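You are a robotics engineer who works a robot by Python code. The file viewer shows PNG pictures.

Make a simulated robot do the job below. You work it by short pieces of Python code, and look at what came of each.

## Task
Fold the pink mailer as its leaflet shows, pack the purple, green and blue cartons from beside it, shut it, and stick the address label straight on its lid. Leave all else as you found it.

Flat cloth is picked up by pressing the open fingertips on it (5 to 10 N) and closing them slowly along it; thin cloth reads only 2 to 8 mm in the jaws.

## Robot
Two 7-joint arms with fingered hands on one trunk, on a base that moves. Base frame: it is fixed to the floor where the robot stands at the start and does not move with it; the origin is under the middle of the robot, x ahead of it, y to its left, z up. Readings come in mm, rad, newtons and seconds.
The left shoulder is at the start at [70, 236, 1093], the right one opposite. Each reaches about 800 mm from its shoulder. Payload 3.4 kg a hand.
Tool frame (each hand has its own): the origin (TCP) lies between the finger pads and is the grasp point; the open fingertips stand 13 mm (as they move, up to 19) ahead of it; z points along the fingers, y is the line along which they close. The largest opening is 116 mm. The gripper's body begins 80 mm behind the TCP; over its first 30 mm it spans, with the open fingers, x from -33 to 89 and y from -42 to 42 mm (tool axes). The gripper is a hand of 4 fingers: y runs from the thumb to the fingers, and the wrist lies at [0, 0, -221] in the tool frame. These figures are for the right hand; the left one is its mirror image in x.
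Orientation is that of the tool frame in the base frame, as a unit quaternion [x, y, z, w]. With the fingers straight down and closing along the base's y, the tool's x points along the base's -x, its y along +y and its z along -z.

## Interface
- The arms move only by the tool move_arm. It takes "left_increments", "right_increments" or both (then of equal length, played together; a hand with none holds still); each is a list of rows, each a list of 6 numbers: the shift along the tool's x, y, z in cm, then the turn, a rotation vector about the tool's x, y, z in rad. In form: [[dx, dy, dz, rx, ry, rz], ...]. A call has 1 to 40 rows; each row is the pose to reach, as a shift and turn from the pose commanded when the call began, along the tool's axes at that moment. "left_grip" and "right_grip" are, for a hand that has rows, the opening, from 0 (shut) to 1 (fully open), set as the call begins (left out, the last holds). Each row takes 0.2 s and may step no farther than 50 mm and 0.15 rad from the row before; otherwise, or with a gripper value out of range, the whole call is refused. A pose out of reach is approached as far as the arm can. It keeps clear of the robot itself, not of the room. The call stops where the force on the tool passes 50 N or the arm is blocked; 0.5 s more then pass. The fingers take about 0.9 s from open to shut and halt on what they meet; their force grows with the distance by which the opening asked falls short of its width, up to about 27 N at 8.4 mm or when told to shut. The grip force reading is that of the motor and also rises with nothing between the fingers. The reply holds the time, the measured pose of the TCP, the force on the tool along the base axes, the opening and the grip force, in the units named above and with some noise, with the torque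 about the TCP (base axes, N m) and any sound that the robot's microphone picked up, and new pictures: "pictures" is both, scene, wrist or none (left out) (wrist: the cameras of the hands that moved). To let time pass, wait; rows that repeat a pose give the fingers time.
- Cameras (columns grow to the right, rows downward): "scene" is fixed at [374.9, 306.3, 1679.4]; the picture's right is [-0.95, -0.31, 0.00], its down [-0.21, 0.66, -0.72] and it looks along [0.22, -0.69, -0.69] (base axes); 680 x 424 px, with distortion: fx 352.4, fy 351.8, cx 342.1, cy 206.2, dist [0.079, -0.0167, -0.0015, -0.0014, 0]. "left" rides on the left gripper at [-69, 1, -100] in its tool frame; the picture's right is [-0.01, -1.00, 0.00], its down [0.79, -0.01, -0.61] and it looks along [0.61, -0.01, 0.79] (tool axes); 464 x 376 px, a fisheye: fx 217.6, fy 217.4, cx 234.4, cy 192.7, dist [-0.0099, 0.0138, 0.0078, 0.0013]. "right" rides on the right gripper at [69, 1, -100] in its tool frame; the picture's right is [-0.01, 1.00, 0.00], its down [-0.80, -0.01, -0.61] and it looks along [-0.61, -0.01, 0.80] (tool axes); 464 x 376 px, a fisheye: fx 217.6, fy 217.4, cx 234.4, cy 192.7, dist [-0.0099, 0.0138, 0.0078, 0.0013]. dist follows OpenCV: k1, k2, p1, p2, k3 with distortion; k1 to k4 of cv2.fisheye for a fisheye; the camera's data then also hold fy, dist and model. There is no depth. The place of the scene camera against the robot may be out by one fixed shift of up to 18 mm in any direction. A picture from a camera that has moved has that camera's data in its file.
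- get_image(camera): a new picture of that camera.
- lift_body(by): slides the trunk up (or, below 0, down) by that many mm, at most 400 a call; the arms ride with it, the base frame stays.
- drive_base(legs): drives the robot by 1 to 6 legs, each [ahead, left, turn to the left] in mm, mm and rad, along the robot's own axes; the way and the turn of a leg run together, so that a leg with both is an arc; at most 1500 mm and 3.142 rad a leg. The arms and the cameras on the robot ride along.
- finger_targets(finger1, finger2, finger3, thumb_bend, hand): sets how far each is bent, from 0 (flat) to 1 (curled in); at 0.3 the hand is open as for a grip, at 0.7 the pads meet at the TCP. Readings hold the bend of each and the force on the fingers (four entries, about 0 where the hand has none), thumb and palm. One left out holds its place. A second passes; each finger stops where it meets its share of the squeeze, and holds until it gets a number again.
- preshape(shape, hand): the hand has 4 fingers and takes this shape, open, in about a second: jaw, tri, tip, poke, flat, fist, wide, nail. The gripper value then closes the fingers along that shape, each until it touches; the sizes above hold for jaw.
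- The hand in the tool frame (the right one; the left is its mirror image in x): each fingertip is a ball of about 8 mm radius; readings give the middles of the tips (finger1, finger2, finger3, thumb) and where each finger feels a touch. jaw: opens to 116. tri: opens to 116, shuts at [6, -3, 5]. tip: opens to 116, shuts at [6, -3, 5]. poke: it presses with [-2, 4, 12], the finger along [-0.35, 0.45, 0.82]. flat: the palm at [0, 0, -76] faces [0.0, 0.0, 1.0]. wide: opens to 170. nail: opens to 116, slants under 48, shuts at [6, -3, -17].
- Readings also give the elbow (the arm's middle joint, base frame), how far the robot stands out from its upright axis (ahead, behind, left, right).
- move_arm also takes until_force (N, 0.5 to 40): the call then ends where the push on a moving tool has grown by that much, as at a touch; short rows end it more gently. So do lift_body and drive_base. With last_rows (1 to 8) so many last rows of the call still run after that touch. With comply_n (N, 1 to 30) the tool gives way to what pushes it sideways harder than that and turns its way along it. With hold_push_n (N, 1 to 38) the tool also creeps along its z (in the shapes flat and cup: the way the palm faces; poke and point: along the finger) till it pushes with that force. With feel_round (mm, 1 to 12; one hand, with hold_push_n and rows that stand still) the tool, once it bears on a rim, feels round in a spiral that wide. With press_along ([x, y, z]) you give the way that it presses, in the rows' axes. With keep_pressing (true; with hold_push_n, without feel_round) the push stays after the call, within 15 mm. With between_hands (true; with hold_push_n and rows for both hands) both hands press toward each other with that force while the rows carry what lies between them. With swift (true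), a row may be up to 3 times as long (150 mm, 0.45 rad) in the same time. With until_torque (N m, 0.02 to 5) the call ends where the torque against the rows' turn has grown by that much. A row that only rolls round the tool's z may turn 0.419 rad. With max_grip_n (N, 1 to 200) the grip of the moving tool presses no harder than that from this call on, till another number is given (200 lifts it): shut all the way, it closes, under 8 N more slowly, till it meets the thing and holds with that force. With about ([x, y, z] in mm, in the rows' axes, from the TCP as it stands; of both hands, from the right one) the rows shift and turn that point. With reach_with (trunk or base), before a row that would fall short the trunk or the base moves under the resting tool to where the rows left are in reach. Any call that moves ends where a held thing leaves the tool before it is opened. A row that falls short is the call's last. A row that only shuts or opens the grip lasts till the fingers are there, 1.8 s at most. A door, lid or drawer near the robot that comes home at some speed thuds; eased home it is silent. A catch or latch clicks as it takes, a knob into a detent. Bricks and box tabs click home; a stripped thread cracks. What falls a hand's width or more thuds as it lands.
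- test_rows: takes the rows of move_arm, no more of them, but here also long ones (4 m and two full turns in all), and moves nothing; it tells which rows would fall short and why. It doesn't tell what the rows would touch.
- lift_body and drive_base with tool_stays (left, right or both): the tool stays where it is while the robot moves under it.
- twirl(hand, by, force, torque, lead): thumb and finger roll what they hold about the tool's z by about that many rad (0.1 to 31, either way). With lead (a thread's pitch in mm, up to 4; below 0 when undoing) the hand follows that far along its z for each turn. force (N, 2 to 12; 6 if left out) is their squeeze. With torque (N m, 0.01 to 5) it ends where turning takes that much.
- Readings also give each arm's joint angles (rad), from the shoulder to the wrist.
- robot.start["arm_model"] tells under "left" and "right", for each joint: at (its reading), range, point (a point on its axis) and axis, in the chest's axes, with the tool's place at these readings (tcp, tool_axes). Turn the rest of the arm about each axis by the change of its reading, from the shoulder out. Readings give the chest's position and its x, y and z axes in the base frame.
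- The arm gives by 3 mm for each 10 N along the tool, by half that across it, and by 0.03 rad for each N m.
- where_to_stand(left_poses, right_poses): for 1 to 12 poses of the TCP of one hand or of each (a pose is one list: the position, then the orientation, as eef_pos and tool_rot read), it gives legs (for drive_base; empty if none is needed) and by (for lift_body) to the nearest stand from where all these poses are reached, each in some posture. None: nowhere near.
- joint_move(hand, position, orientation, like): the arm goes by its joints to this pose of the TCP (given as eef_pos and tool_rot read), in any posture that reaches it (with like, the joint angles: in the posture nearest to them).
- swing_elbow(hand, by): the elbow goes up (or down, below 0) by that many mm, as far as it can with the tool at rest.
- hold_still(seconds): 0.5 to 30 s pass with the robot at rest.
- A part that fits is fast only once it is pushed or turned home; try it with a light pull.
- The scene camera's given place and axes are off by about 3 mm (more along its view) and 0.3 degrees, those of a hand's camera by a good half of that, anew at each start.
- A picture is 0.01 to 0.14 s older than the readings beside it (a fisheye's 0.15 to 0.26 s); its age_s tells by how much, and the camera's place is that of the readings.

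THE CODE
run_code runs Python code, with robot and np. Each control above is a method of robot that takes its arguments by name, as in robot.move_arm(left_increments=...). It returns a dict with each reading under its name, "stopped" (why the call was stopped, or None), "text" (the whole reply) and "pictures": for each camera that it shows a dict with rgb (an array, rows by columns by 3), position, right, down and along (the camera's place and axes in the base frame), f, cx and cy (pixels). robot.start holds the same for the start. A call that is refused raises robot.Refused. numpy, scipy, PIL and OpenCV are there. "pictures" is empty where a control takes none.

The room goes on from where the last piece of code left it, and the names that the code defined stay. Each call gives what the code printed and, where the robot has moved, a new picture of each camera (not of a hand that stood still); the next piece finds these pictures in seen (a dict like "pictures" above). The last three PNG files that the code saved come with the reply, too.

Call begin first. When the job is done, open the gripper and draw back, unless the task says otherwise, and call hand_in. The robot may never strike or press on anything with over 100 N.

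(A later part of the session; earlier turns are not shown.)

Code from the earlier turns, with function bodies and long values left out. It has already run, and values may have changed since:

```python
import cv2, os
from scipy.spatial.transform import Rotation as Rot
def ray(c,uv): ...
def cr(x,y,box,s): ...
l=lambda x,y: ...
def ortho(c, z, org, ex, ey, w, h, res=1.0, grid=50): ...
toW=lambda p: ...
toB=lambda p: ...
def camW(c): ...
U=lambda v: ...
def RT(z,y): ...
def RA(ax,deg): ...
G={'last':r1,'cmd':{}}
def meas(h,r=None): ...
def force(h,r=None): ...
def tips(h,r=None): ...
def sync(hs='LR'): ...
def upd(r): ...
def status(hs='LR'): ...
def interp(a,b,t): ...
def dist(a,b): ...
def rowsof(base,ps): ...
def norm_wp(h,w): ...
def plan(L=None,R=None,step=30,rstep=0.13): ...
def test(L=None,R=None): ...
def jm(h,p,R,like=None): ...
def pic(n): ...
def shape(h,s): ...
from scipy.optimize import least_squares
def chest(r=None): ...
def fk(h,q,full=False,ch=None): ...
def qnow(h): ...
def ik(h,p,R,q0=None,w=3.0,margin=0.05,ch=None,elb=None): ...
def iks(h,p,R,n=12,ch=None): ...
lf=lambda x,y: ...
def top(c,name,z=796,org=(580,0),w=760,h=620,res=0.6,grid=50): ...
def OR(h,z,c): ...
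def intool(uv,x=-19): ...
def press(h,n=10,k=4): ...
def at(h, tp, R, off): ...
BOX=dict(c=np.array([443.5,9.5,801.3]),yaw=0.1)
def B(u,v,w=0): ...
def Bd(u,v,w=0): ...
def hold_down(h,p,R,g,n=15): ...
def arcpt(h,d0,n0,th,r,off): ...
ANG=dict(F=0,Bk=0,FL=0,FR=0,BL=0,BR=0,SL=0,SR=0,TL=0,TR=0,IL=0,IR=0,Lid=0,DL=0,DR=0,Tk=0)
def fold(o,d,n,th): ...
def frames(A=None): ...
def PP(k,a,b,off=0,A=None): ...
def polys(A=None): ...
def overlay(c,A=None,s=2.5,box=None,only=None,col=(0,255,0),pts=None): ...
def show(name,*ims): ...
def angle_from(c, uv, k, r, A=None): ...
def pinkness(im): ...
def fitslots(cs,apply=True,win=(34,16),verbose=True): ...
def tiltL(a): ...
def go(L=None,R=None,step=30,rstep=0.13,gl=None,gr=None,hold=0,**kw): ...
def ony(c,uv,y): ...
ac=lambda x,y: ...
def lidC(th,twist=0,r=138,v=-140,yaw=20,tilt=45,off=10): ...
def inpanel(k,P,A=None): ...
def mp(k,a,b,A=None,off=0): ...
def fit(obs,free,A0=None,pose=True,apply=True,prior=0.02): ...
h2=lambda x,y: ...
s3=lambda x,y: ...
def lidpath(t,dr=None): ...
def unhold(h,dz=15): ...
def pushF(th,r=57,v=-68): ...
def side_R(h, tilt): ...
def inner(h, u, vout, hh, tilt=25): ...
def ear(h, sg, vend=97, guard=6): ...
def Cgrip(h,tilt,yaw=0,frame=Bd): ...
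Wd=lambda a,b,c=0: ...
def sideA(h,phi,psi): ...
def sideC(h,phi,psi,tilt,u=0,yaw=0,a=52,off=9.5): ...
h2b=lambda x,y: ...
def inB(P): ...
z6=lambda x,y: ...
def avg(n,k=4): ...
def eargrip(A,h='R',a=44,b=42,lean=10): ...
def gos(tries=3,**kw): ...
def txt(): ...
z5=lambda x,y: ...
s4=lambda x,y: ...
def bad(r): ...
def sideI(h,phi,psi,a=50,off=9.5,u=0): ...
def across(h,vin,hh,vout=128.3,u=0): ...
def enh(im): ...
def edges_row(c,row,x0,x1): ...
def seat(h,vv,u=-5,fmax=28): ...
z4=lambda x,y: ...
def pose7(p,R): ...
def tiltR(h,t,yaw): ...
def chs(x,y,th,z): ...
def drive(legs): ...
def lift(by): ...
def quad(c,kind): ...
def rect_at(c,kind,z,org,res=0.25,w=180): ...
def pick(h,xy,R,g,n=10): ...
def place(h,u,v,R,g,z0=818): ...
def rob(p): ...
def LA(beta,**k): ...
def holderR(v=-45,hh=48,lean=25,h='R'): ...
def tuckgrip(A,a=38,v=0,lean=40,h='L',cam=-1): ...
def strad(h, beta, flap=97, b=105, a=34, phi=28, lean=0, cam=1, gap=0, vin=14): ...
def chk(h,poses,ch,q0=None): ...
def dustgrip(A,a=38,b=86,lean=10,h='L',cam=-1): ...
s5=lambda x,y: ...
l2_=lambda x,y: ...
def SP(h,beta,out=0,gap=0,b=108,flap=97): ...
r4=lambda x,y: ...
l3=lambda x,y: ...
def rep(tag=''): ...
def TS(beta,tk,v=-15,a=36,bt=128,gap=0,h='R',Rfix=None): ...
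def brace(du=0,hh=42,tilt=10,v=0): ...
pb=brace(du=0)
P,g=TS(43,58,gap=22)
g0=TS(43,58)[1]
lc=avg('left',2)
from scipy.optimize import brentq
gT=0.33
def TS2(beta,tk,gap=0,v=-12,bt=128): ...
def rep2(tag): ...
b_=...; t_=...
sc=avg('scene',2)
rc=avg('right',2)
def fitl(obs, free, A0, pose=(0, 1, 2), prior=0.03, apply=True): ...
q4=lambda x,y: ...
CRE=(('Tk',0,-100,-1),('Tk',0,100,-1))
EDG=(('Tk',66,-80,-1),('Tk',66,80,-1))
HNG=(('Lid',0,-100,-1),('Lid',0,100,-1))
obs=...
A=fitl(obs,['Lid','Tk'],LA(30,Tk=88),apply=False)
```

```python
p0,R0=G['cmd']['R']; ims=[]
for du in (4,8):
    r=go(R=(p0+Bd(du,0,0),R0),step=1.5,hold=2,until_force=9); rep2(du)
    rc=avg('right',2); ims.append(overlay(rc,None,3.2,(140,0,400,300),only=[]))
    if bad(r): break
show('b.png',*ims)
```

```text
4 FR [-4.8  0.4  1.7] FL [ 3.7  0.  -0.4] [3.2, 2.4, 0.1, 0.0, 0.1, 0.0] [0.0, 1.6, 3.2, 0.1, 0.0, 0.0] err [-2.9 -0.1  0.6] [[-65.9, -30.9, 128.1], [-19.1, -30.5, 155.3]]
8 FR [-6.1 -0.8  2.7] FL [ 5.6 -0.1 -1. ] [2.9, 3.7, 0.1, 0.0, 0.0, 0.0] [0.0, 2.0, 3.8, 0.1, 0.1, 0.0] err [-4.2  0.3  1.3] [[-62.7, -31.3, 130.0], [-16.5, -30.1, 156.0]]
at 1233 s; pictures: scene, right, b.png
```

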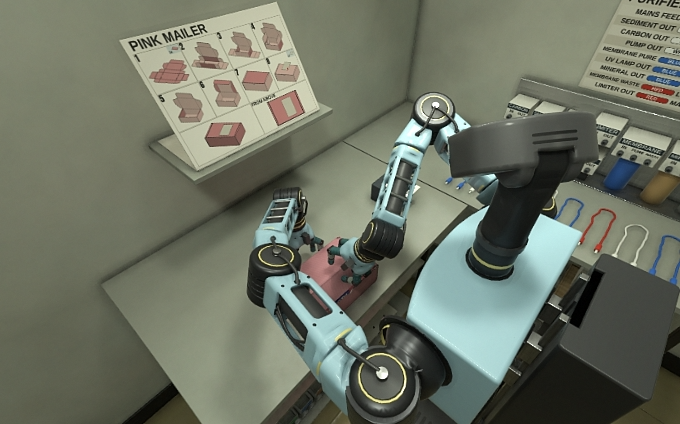

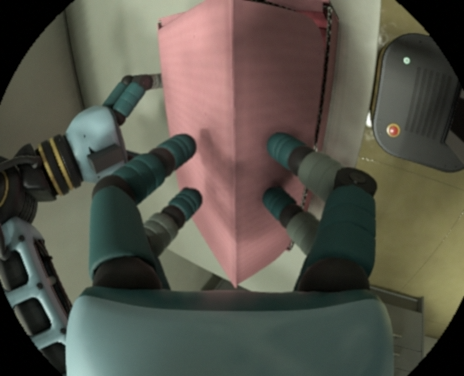

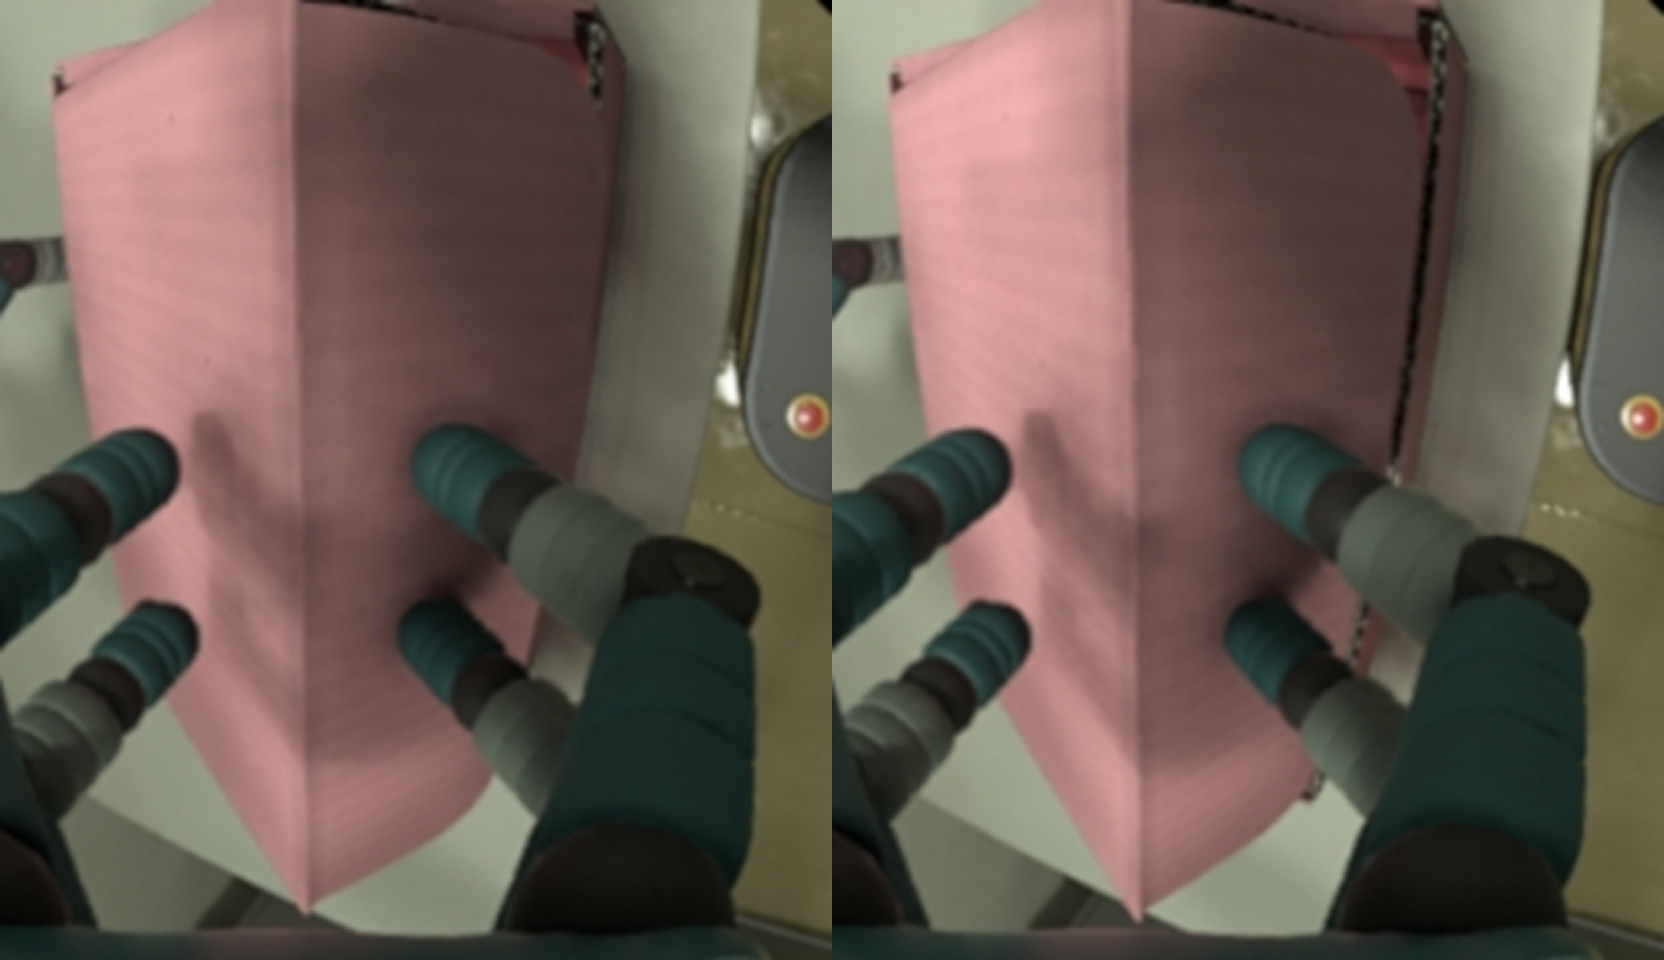

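```python
r=go(R=(p0+Bd(10,0,0),R0),step=1,hold=2,until_force=9); rep2(10)
q32=lambda x,y:cr(x-832,y,(140,0),3.2)
obs=[(rc,q32(1140,920),('Lid',150,108,-1)),(rc,q32(1128,60),*CRE),(rc,q32(1133,500),*CRE),(rc,q32(903,260),*HNG),(rc,q32(928,430),*HNG),(rc,q32(890,68),('SR',73,78,-1.2)),(rc,q32(1418,230),*EDG),(rc,q32(1390,440),*EDG),(rc,q32(1437,30),('F',72.5,-116)),(rc,q32(1312,797),('F',72.5,116)),(rc,q32(1408,350),('F',72.5,-100),('F',72.5,100))]
A=fitl(obs,['Lid','Tk','Bk'],LA(29,Tk=97),apply=True,prior=0.1)
print([np.round(inpanel('Lid',t)[0],1) for t in tips('R')],[np.round(inpanel('Tk',t)[0],1) for t in tips('R')[:2]], inB(PP('Tk',66,0,-1.25)))
```

```text
10 FR [-6.5  0.   2.5] FL [ 5.6 -1.1  0.8] [2.6, 3.8, 0.0, 0.0, 0.0, 0.1] [0.0, 2.3, 3.5, 0.0, 0.1, 0.1] err [-4.   0.5 -0.1] [[-60.4, -31.0, 128.5], [-14.2, -29.9, 154.6]]
{'Lid': 61.5, 'Tk': 94.4, 'Bk': 88.2} beta 30.2 [459.7   2.1 801.3] -2.14 res [1.9, 0.6, 0.9, 0.9, 1.6, 1.1, 0.1, 0.1, 0.5, 0.8, 0.5]
[array([155.7, -31.2,  28.1]), array([155.9,   7.4,  29.2]), array([130.1,   7.2, -19.7]), array([128.9, -30.4, -17.6])] [array([ 27.6, -31.2,  -7.9]), array([28.6,  7.4, -8.2])] [-79.7  -0.   91.1]
at 1234 s; pictures: scene
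```

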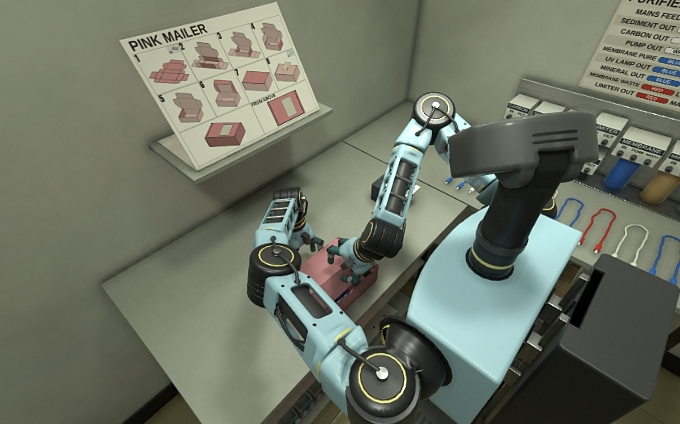

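```python
def rotabout(P,pt,axis,deg):
    Q=Rot.from_rotvec(U(axis)*np.radians(deg)).as_matrix(); return (pt+Q@(P[0]-pt),Q@P[1])
P=G['cmd']['R']; sT=8+58*gT
ft=P[0]+P[1]@np.array([0,sT,4.5]); print(inB(ft))
P1=rotabout(P,ft,Bd(0,1),9); print(np.round(P1[1][:,2],2), inB(P1[0]+P1[1]@np.array([0,-sT,4.5])))
P1=(P1[0]+Bd(2,0,-0.5),P1[1])
r=go(R=P1,step=2,rstep=0.04,hold=2,until_force=9); rep2('tip')
rc=avg('right',3); sc=avg('scene',2)
show('b.png',overlay(rc,None,4,(140,0,400,300),only=[]),enh(overlay(sc,None,10,(320,250,395,330),only=[])))
```

```text
[-65.2 -12.1 128.5]
[ 0.4 -0.  -0.9] [-14.5 -12.5 147.8]
tip FR [-6.7  0.4  2.5] FL [ 4.9 -0.6 -2.3] [2.9, 3.5, 0.0, 0.0, 0.0, 0.1] [0.0, 2.0, 3.3, 0.0, 0.0, 0.1] err [-4.6 -1.2  0.9] [[-67.6, -32.8, 129.2], [-17.8, -32.2, 147.4]]
at 1236 s; pictures: scene, right, b.png
```

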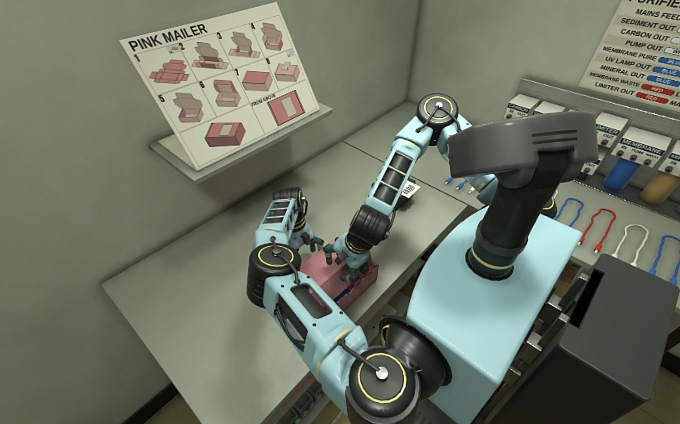

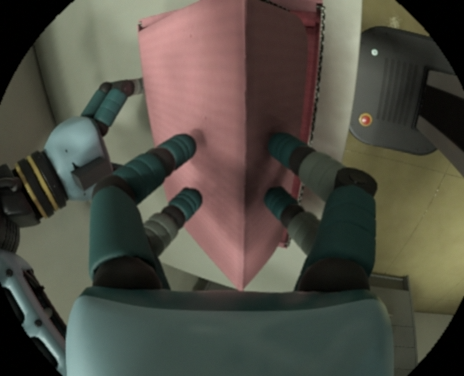

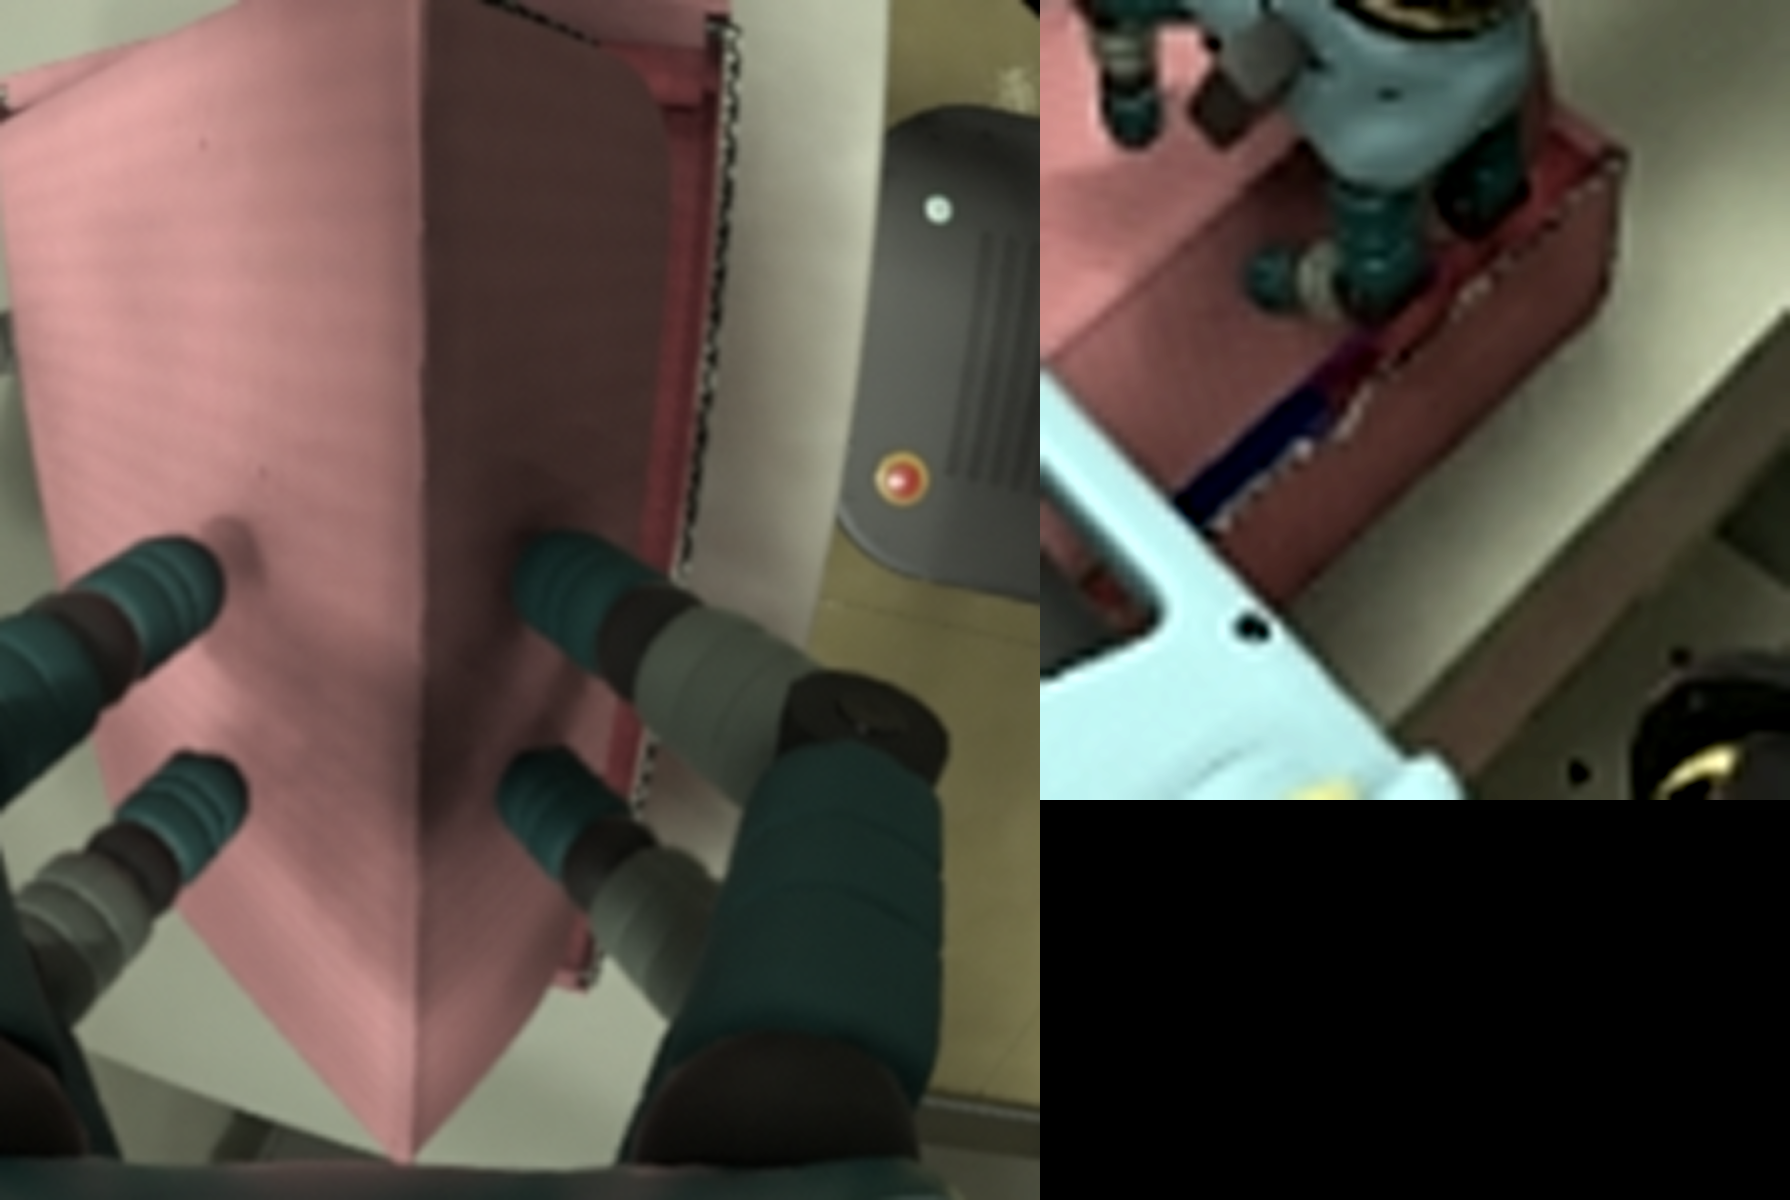

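```python
P=G['cmd']['R']; hinge=PP('Lid',0,0); print(inB(hinge))
for dg in (5,9,13):
    Pn=rotabout(P,hinge,Bd(0,1),-dg); Pn=(Pn[0]+Bd(-0.8*dg/13,0,0),Pn[1])
    r=go(R=Pn,step=3,rstep=0.04,hold=1,until_force=8); rep2(dg)
    if bad(r): break
rc=avg('right',3); sc=avg('scene',2)
show('b.png',overlay(rc,None,4,(140,0,400,300),only=[]),enh(overlay(sc,None,10,(320,250,395,330),only=[])))
```

```text
[79.8  0.  74.5]
5 FR [-5.6 -0.2  3.4] FL [ 5.5 -0.7 -0.7] [3.0, 3.1, 0.0, 0.0, 0.0, 0.0] [0.1, 2.1, 3.3, 0.0, 0.0, 0.1] err [-2.3  0.3  2.3] [[-68.8, -31.2, 117.7], [-21.8, -30.5, 140.6]]
9 FR [-4.3  1.3  2.5] FL [ 4.5 -0.6 -0.3] [2.0, 2.8, 0.0, 0.1, 0.0, 0.0] [0.0, 1.8, 3.3, 0.1, 0.0, 0.0] err [-1.7 -1.6 -0.2] [[-71.0, -33.0, 104.9], [-25.6, -32.5, 130.9]]
13 FR [-4.7 -0.8  2. ] FL [ 4.9  0.3 -0.3] [1.9, 2.6, 0.0, 0.1, 0.0, 0.1] [0.0, 1.6, 3.3, 0.0, 0.0, 0.1] err [-1.8 -1.2  0.8] [[-73.2, -32.5, 95.4], [-29.7, -32.2, 124.6]]
at 1241 s; pictures: scene, right, b.png
```

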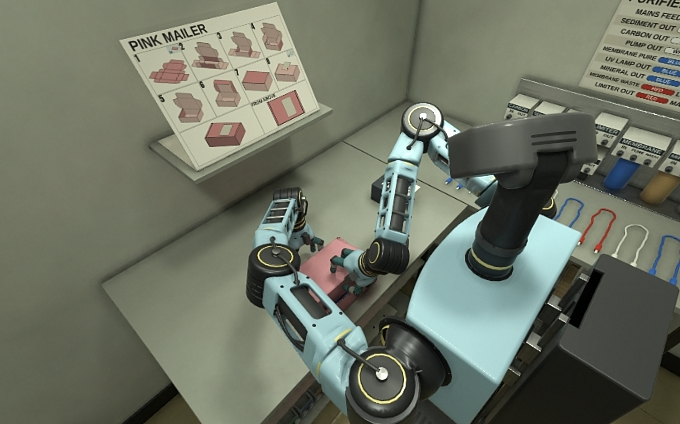

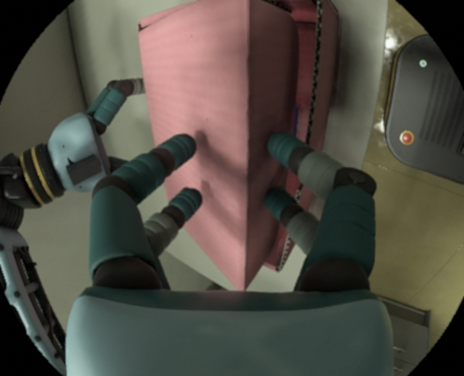

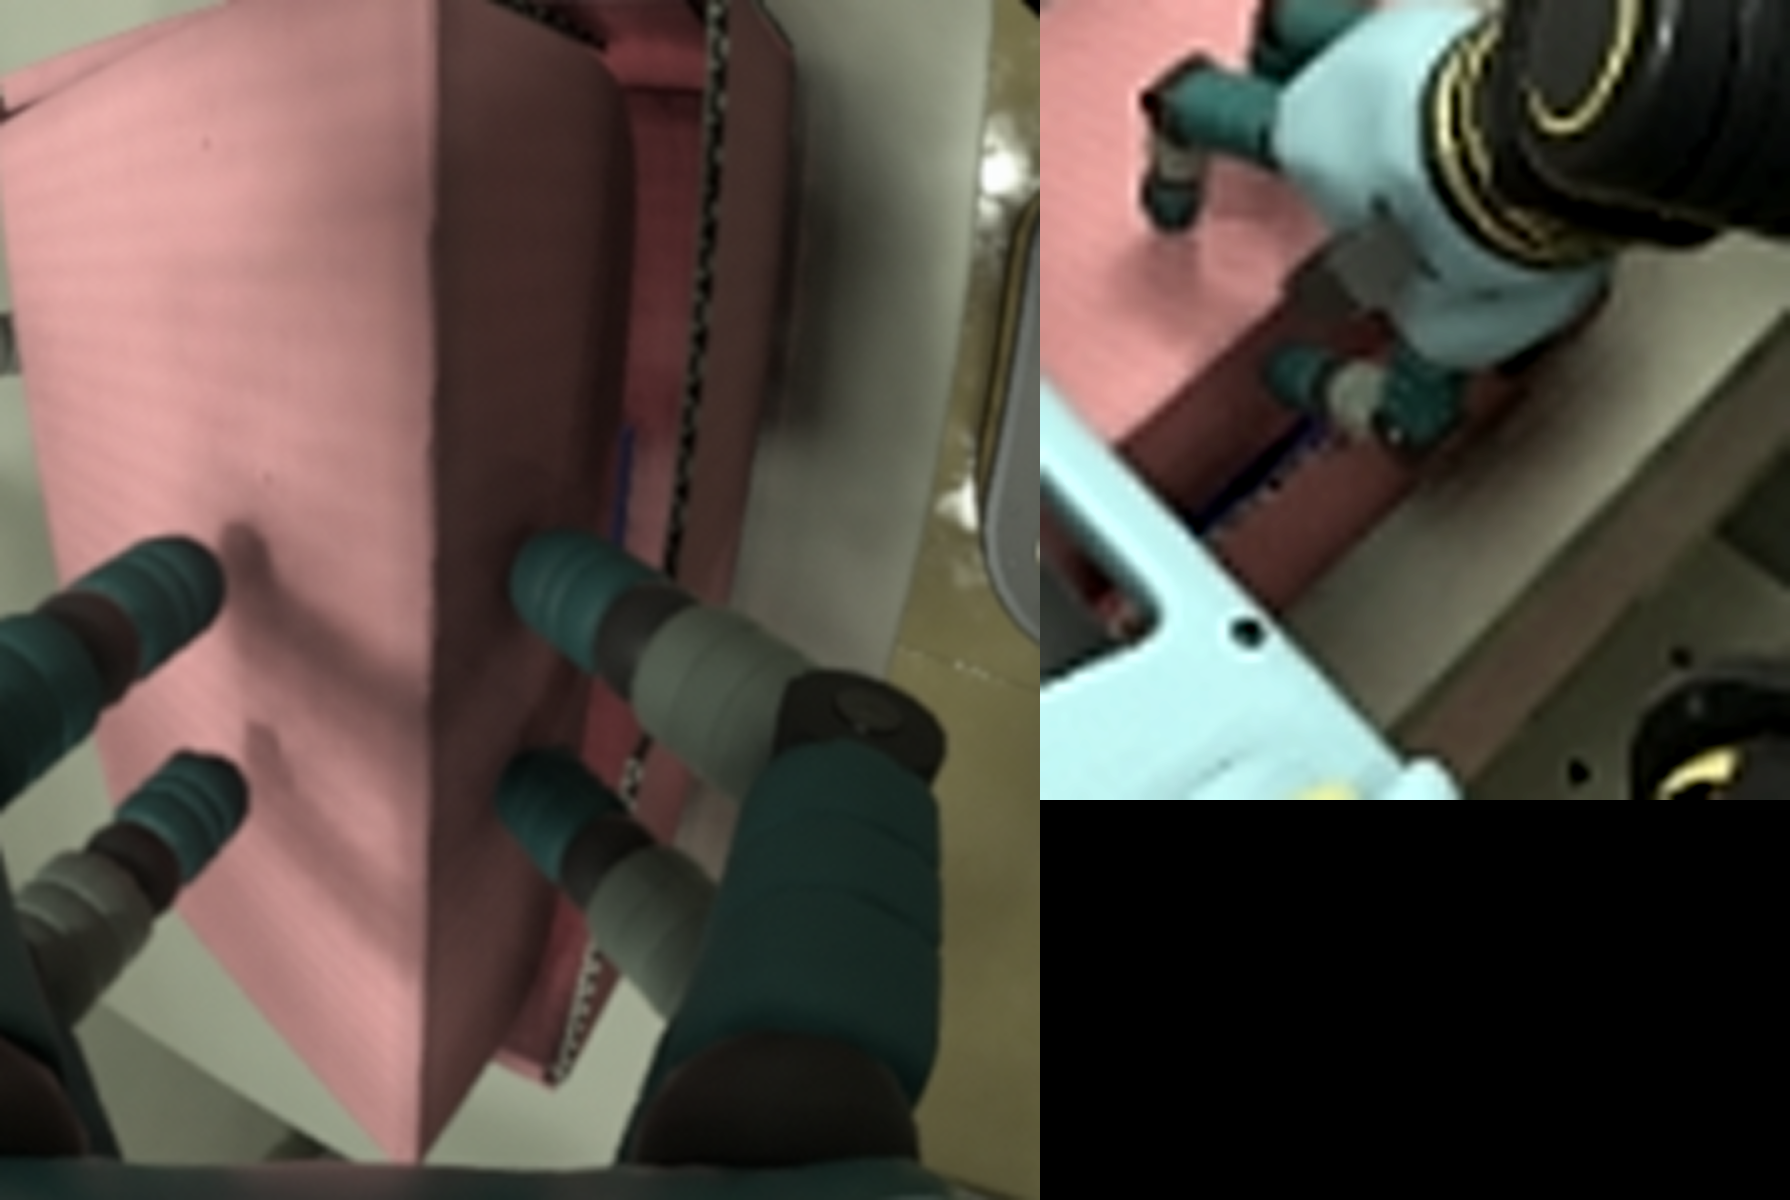

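```python
P=G['cmd']['R']; tt=P[0]+P[1]@np.array([0,-sT,4.5]); print(inB(tt))
ang=np.degrees(np.arcsin(P[1][:,2]@Bd(1,0))); print(ang)
P2=rotabout(P,tt,Bd(0,1),ang)
r=go(R=[rotabout(P,tt,Bd(0,1),ang*k/6) for k in range(1,7)],step=6,rstep=0.06,hold=1,until_force=8); rep2('up')
Rv=P2[1]; off=np.array([0,-sT,4.5])
for b_ in (12,7,3,0.5):
    Pn=at('R',PP('Lid',126,-12,-9.3,LA(b_)),Rv,off)
    r=go(R=Pn,step=3,hold=1,until_force=10); rep2(b_)
    if bad(r): break
rc=avg('right',3); sc=avg('scene',2); A=LA(b_,Tk=90)
show('b.png',overlay(rc,A,3.5,(60,0,400,300),only=[]),enh(overlay(sc,None,8,(310,230,395,330),only=[])))
```

```text
[-27.3 -12.5 124.7]
33.884663530960715
up FR [-0.3  0.2 -0.3] FL [-0.   0.5 -0.6] [0.0, 0.0, 0.1, 0.0, 0.2, 0.1] [0.0, 0.2, 0.3, 0.0, 0.0, 0.0] err [-0.9  0.  -0.1] [[-81.5, -31.3, 124.0], [-29.2, -30.8, 124.3]]
12 FR [0.5 0.  3. ] FL [0.6 0.5 0.1] [0.1, 0.0, 0.1, 0.0, 2.4, 0.0] [0.0, 0.0, 0.0, 0.0, 0.1, 0.0] err [-1.4 -0.5  1.2] [[-96.2, -31.3, 110.4], [-43.9, -30.8, 110.7]]
7 FR [ 0.2 -0.5  2.3] FL [-0.1 -0.8  0. ] [0.0, 0.0, 2.4, 0.1, 0.1, 0.0] [0.1, 0.0, 0.0, 0.0, 0.1, 0.0] err [-1.5 -0.9  1.9] [[-98.8, -31.6, 100.4], [-45.5, -30.7, 101.5]]
3 FR [-0.5  0.8  2.8] FL [ 0.  -0.1 -0.1] [0.1, 0.0, 2.0, 0.0, 0.1, 0.0] [0.0, 0.0, 0.0, 0.0, 0.0, 0.1] err [ 0.  -0.1  1.3] [[-98.8, -30.8, 91.0], [-45.5, -29.8, 92.1]]
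0.5 FR [0.7 1.  1.4] FL [ 0.6 -0.1 -0.4] [0.0, 0.0, 2.0, 0.1, 0.0, 0.0] [0.0, 0.0, 0.0, 0.1, 0.0, 0.0] err [-0.6  1.2  0.3] [[-100.0, -29.5, 84.6], [-46.7, -28.5, 85.7]]
at 1250 s; pictures: scene, right, b.png
```

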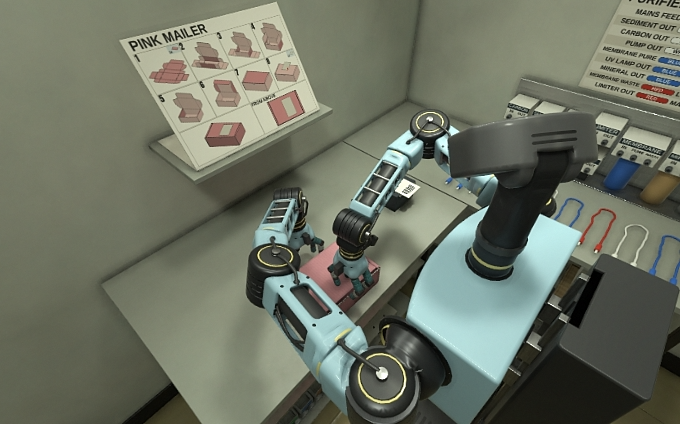

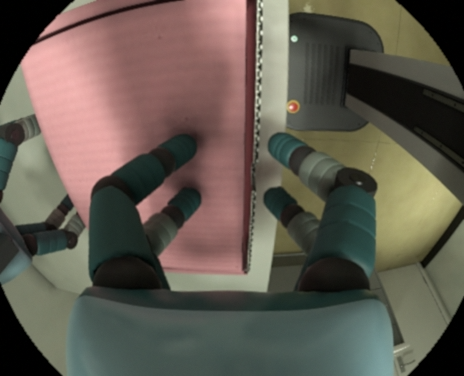

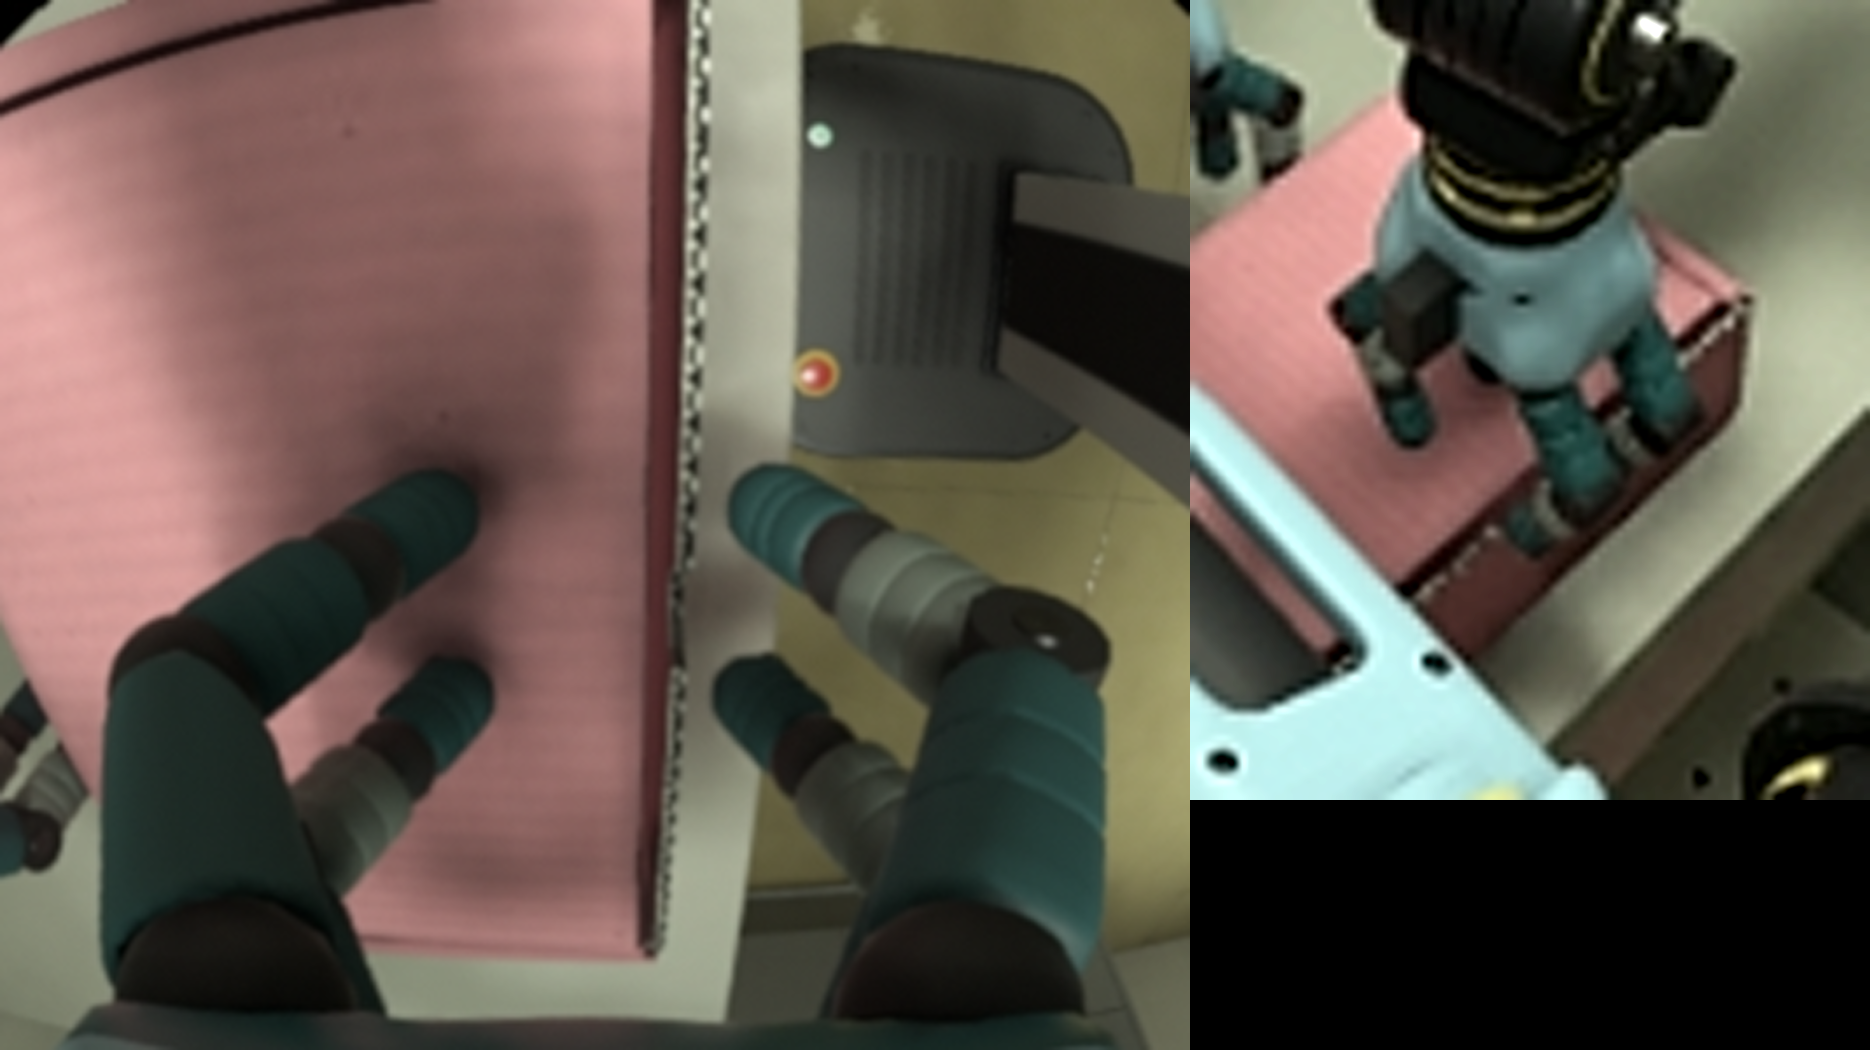

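```python
for b_ in (-1,-2.5,-4):
    Pn=at('R',PP('Lid',126,-12,-9.3,LA(b_)),Rv,off)
    r=go(R=Pn,step=1.5,hold=2,until_force=5); rep2(b_)
    if bad(r) or force('R')[2]>5: break
p,R=G['cmd']['R']
for dz in (3,6,9,14):
    r=gos(R=(p+np.array([0,0,dz]),R),step=2,hold=2); rep2(('up',dz))
sync('L'); pl,Rl=G['cmd']['L']
gos(L=[(pl+Bd(15,0,5),Rl),(pl+Bd(15,30,90),Rl),((470,260,960),OR('L',(0.1,-1,-0.6),(0,0.5,-1)))],R=[(p+np.array([0,0,40]),R),(p+np.array([0,-60,80]),R),((455,-240,930),OR('R',(0,1,-0.5),(0,-0.5,-1)))],step=20,hold=2)
sc=avg('scene',3); lc=avg('left',3); rc=avg('right',3); status()
ANG.update(Lid=180-ANG['Bk']-0,Tk=88)
show('a.png',overlay(sc,None,7,(260,215,395,345),only=[]),overlay(sc,None,7,(260,215,395,345)))
show('b.png',overlay(lc,None,4,(110,20,350,200),only=[]),overlay(rc,None,4,(110,20,350,200),only=[]))
```

```text
-1 FR [0.3 1.3 2.3] FL [-0.3  0.9 -0.5] [0.1, 0.0, 1.8, 0.0, 0.1, 0.1] [0.0, 0.0, 0.1, 0.1, 0.1, 0.0] err [-1.3 -0.5  0.2] [[-100.9, -31.2, 81.2], [-47.6, -30.2, 82.3]]
-2.5 FR [ 1.  -1.5  6.2] FL [ 0.4 -0.2  0. ] [0.0, 0.0, 5.0, 0.1, 0.0, 0.0] [0.1, 0.0, 0.0, 0.1, 0.1, 0.0] err [-0.3  0.4  2.2] [[-100.0, -30.3, 79.7], [-46.7, -29.4, 81.1]]
('up', 3) FR [ 0.1 -1.2  0.8] FL [-0.1  0.2  0.5] [0.1, 0.1, 0.0, 0.1, 0.0, 0.0] [0.0, 0.0, 0.0, 0.0, 0.0, 0.0] err [-0.5 -1.1 -0.1] [[-100.2, -31.8, 80.6], [-46.9, -30.9, 81.7]]
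('up', 6) FR [-0.  -0.4 -0.2] FL [ 0.8 -0.4 -0.2] [0.0, 0.1, 0.0, 0.0, 0.0, 0.0] [0.1, 0.0, 0.1, 0.1, 0.0, 0.1] err [-1.7 -0.9 -0.7] [[-101.4, -31.6, 83.0], [-48.1, -30.7, 84.1]]
('up', 9) FR [-0.8 -0.   0.5] FL [ 0.3  0.3 -1. ] [0.0, 0.1, 0.0, 0.0, 0.1, 0.0] [0.0, 0.1, 0.0, 0.0, 0.1, 0.1] err [-0.2 -1.5 -1.8] [[-99.9, -32.2, 84.9], [-46.6, -31.3, 86.0]]
('up', 14) FR [-0.3 -0.1 -0.2] FL [ 0.1 -0.4 -0.2] [0.0, 0.1, 0.1, 0.0, 0.1, 0.0] [0.0, 0.0, 0.1, 0.1, 0.0, 0.0] err [ 0.6 -0.4  0. ] [[-99.2, -31.1, 91.7], [-45.9, -30.2, 92.8]]
L p [469.4 260.2 956.8] z [0.08, -0.86, -0.51] y [-1.0, -0.08, -0.04] F [-0.7 -0.4  0. ] w 85.6 ff [0.0, 0.1, 0.0, 0.0, 0.0, 0.1] q [1.46, 1.5, -1.77, 1.8, -0.54, 1.07, -0.11] elb [ 164.5  510.3 1161.8] err [-0.6  0.2 -3.2]
R p [ 454.3 -239.4  930.7] z [0.01, 0.9, -0.44] y [-1.0, 0.01, -0.01] F [ 0.9  0.9 -1. ] w 39.7 ff [0.0, 0.0, 0.1, 0.0, 0.1, 0.0] q [1.48, 1.45, -1.91, 1.76, -0.42, 1.1, -0.27] elb [ 181.8 -500.2 1155.5] err [-0.7  0.6  0.7]
at 1261 s; pictures: scene, right, left, a.png, b.png
```

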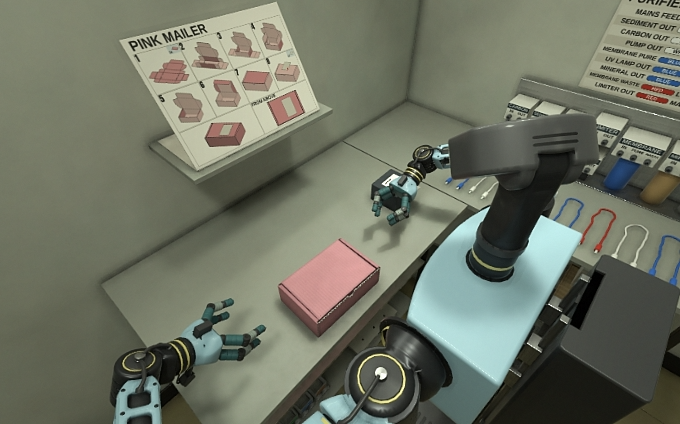

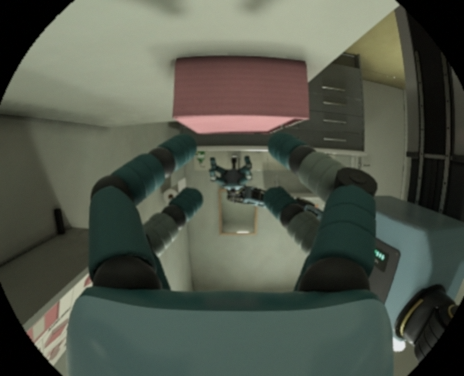

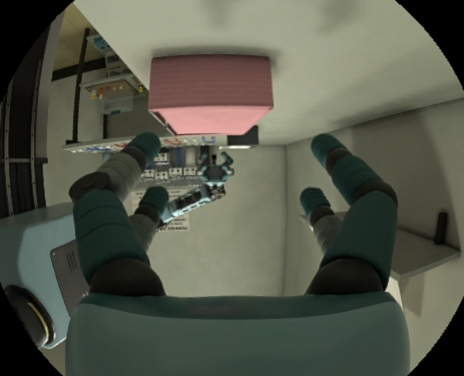

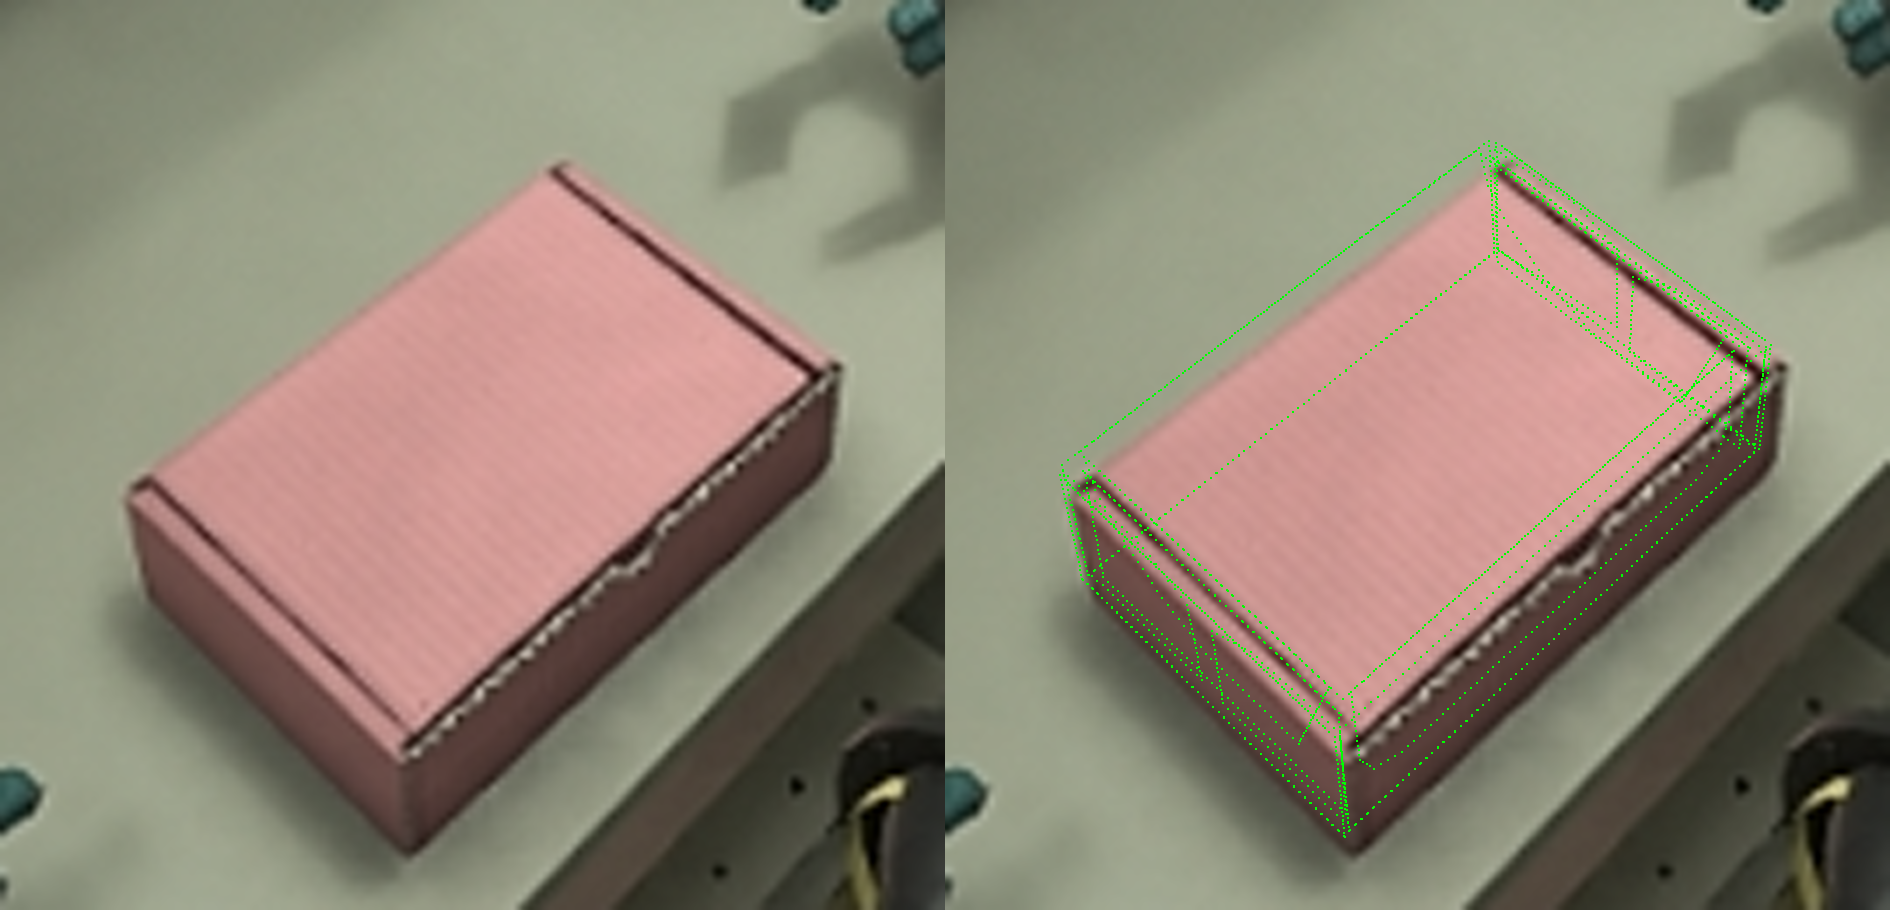

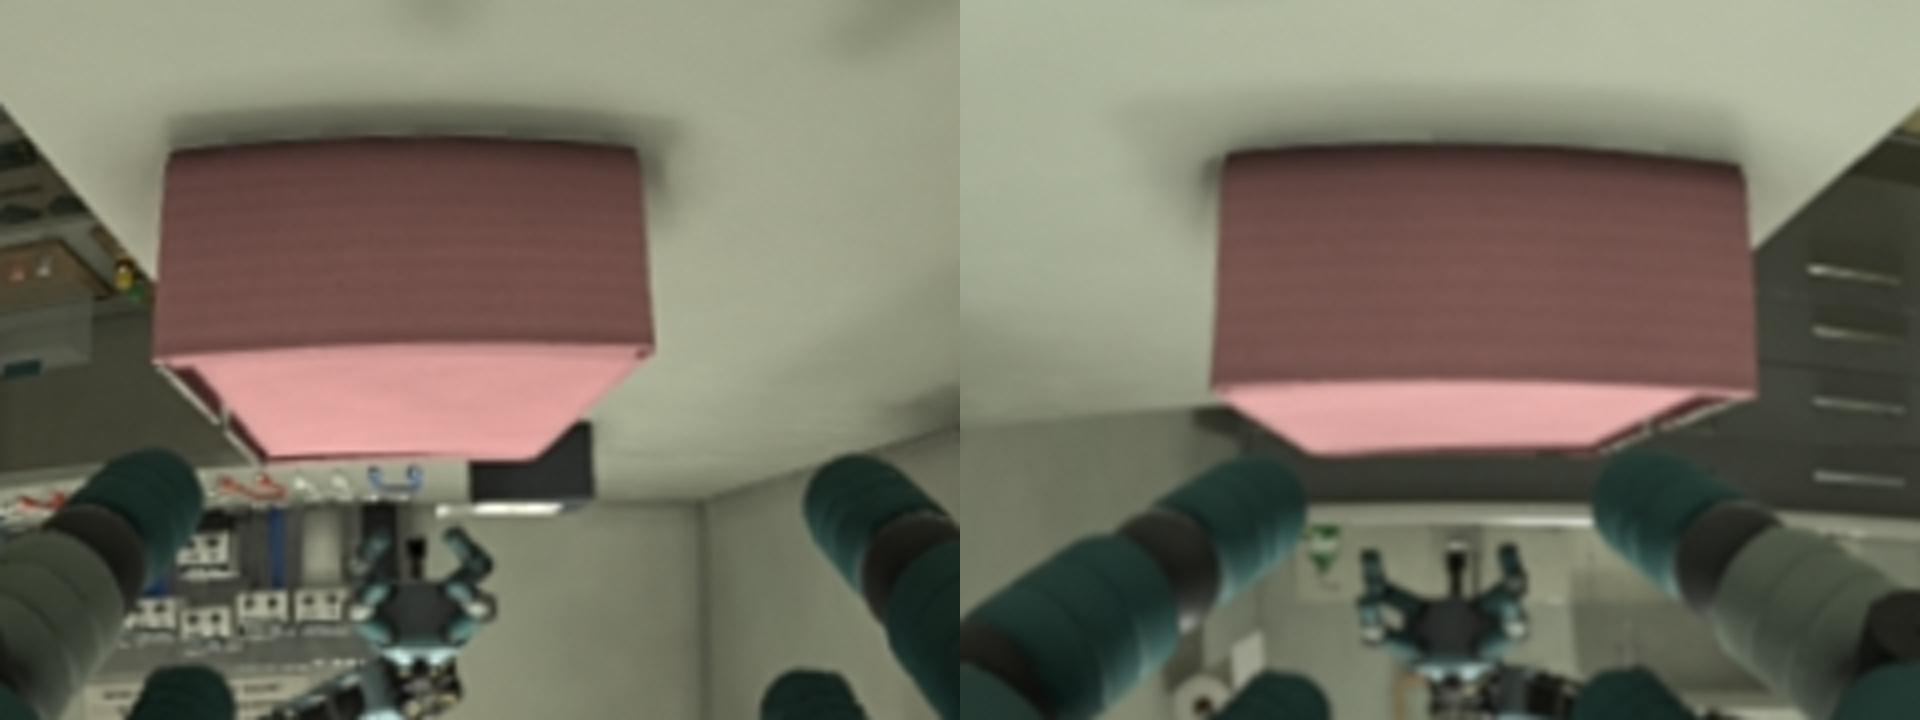

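```python
BOX['c'][:2]=(453,1)
Lv=((610,-20,1215),OR('L',(0.55,-0.1,-0.1),(0,0,1)))
Lv=((560,-60,1260),OR('L',(1,-0.15,0.35),(0,0,1)))
test(L=[((470,200,1100),OR('L',(0.6,-0.6,-0.6),(0.3,0.8,0.3))),((500,60,1200),OR('L',(1,-0.3,-0.1),(0,0.7,0.7))),Lv])
sc=avg('scene',8)
im=cv2.resize(sc['rgb'][0:175,110:340],None,fx=8,fy=8,interpolation=cv2.INTER_CUBIC); show('a.png',im)
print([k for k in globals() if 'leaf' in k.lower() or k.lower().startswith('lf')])
import os; print(os.listdir('.'))
```

```text
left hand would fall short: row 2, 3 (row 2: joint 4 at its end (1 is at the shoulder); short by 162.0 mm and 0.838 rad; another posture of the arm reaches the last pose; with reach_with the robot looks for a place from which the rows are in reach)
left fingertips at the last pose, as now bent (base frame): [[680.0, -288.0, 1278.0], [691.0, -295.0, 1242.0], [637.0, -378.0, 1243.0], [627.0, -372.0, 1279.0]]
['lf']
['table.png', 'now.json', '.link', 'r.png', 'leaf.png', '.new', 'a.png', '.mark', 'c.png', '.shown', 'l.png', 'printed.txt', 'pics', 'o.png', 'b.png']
at 1261 s; pictures: scene, a.png
```

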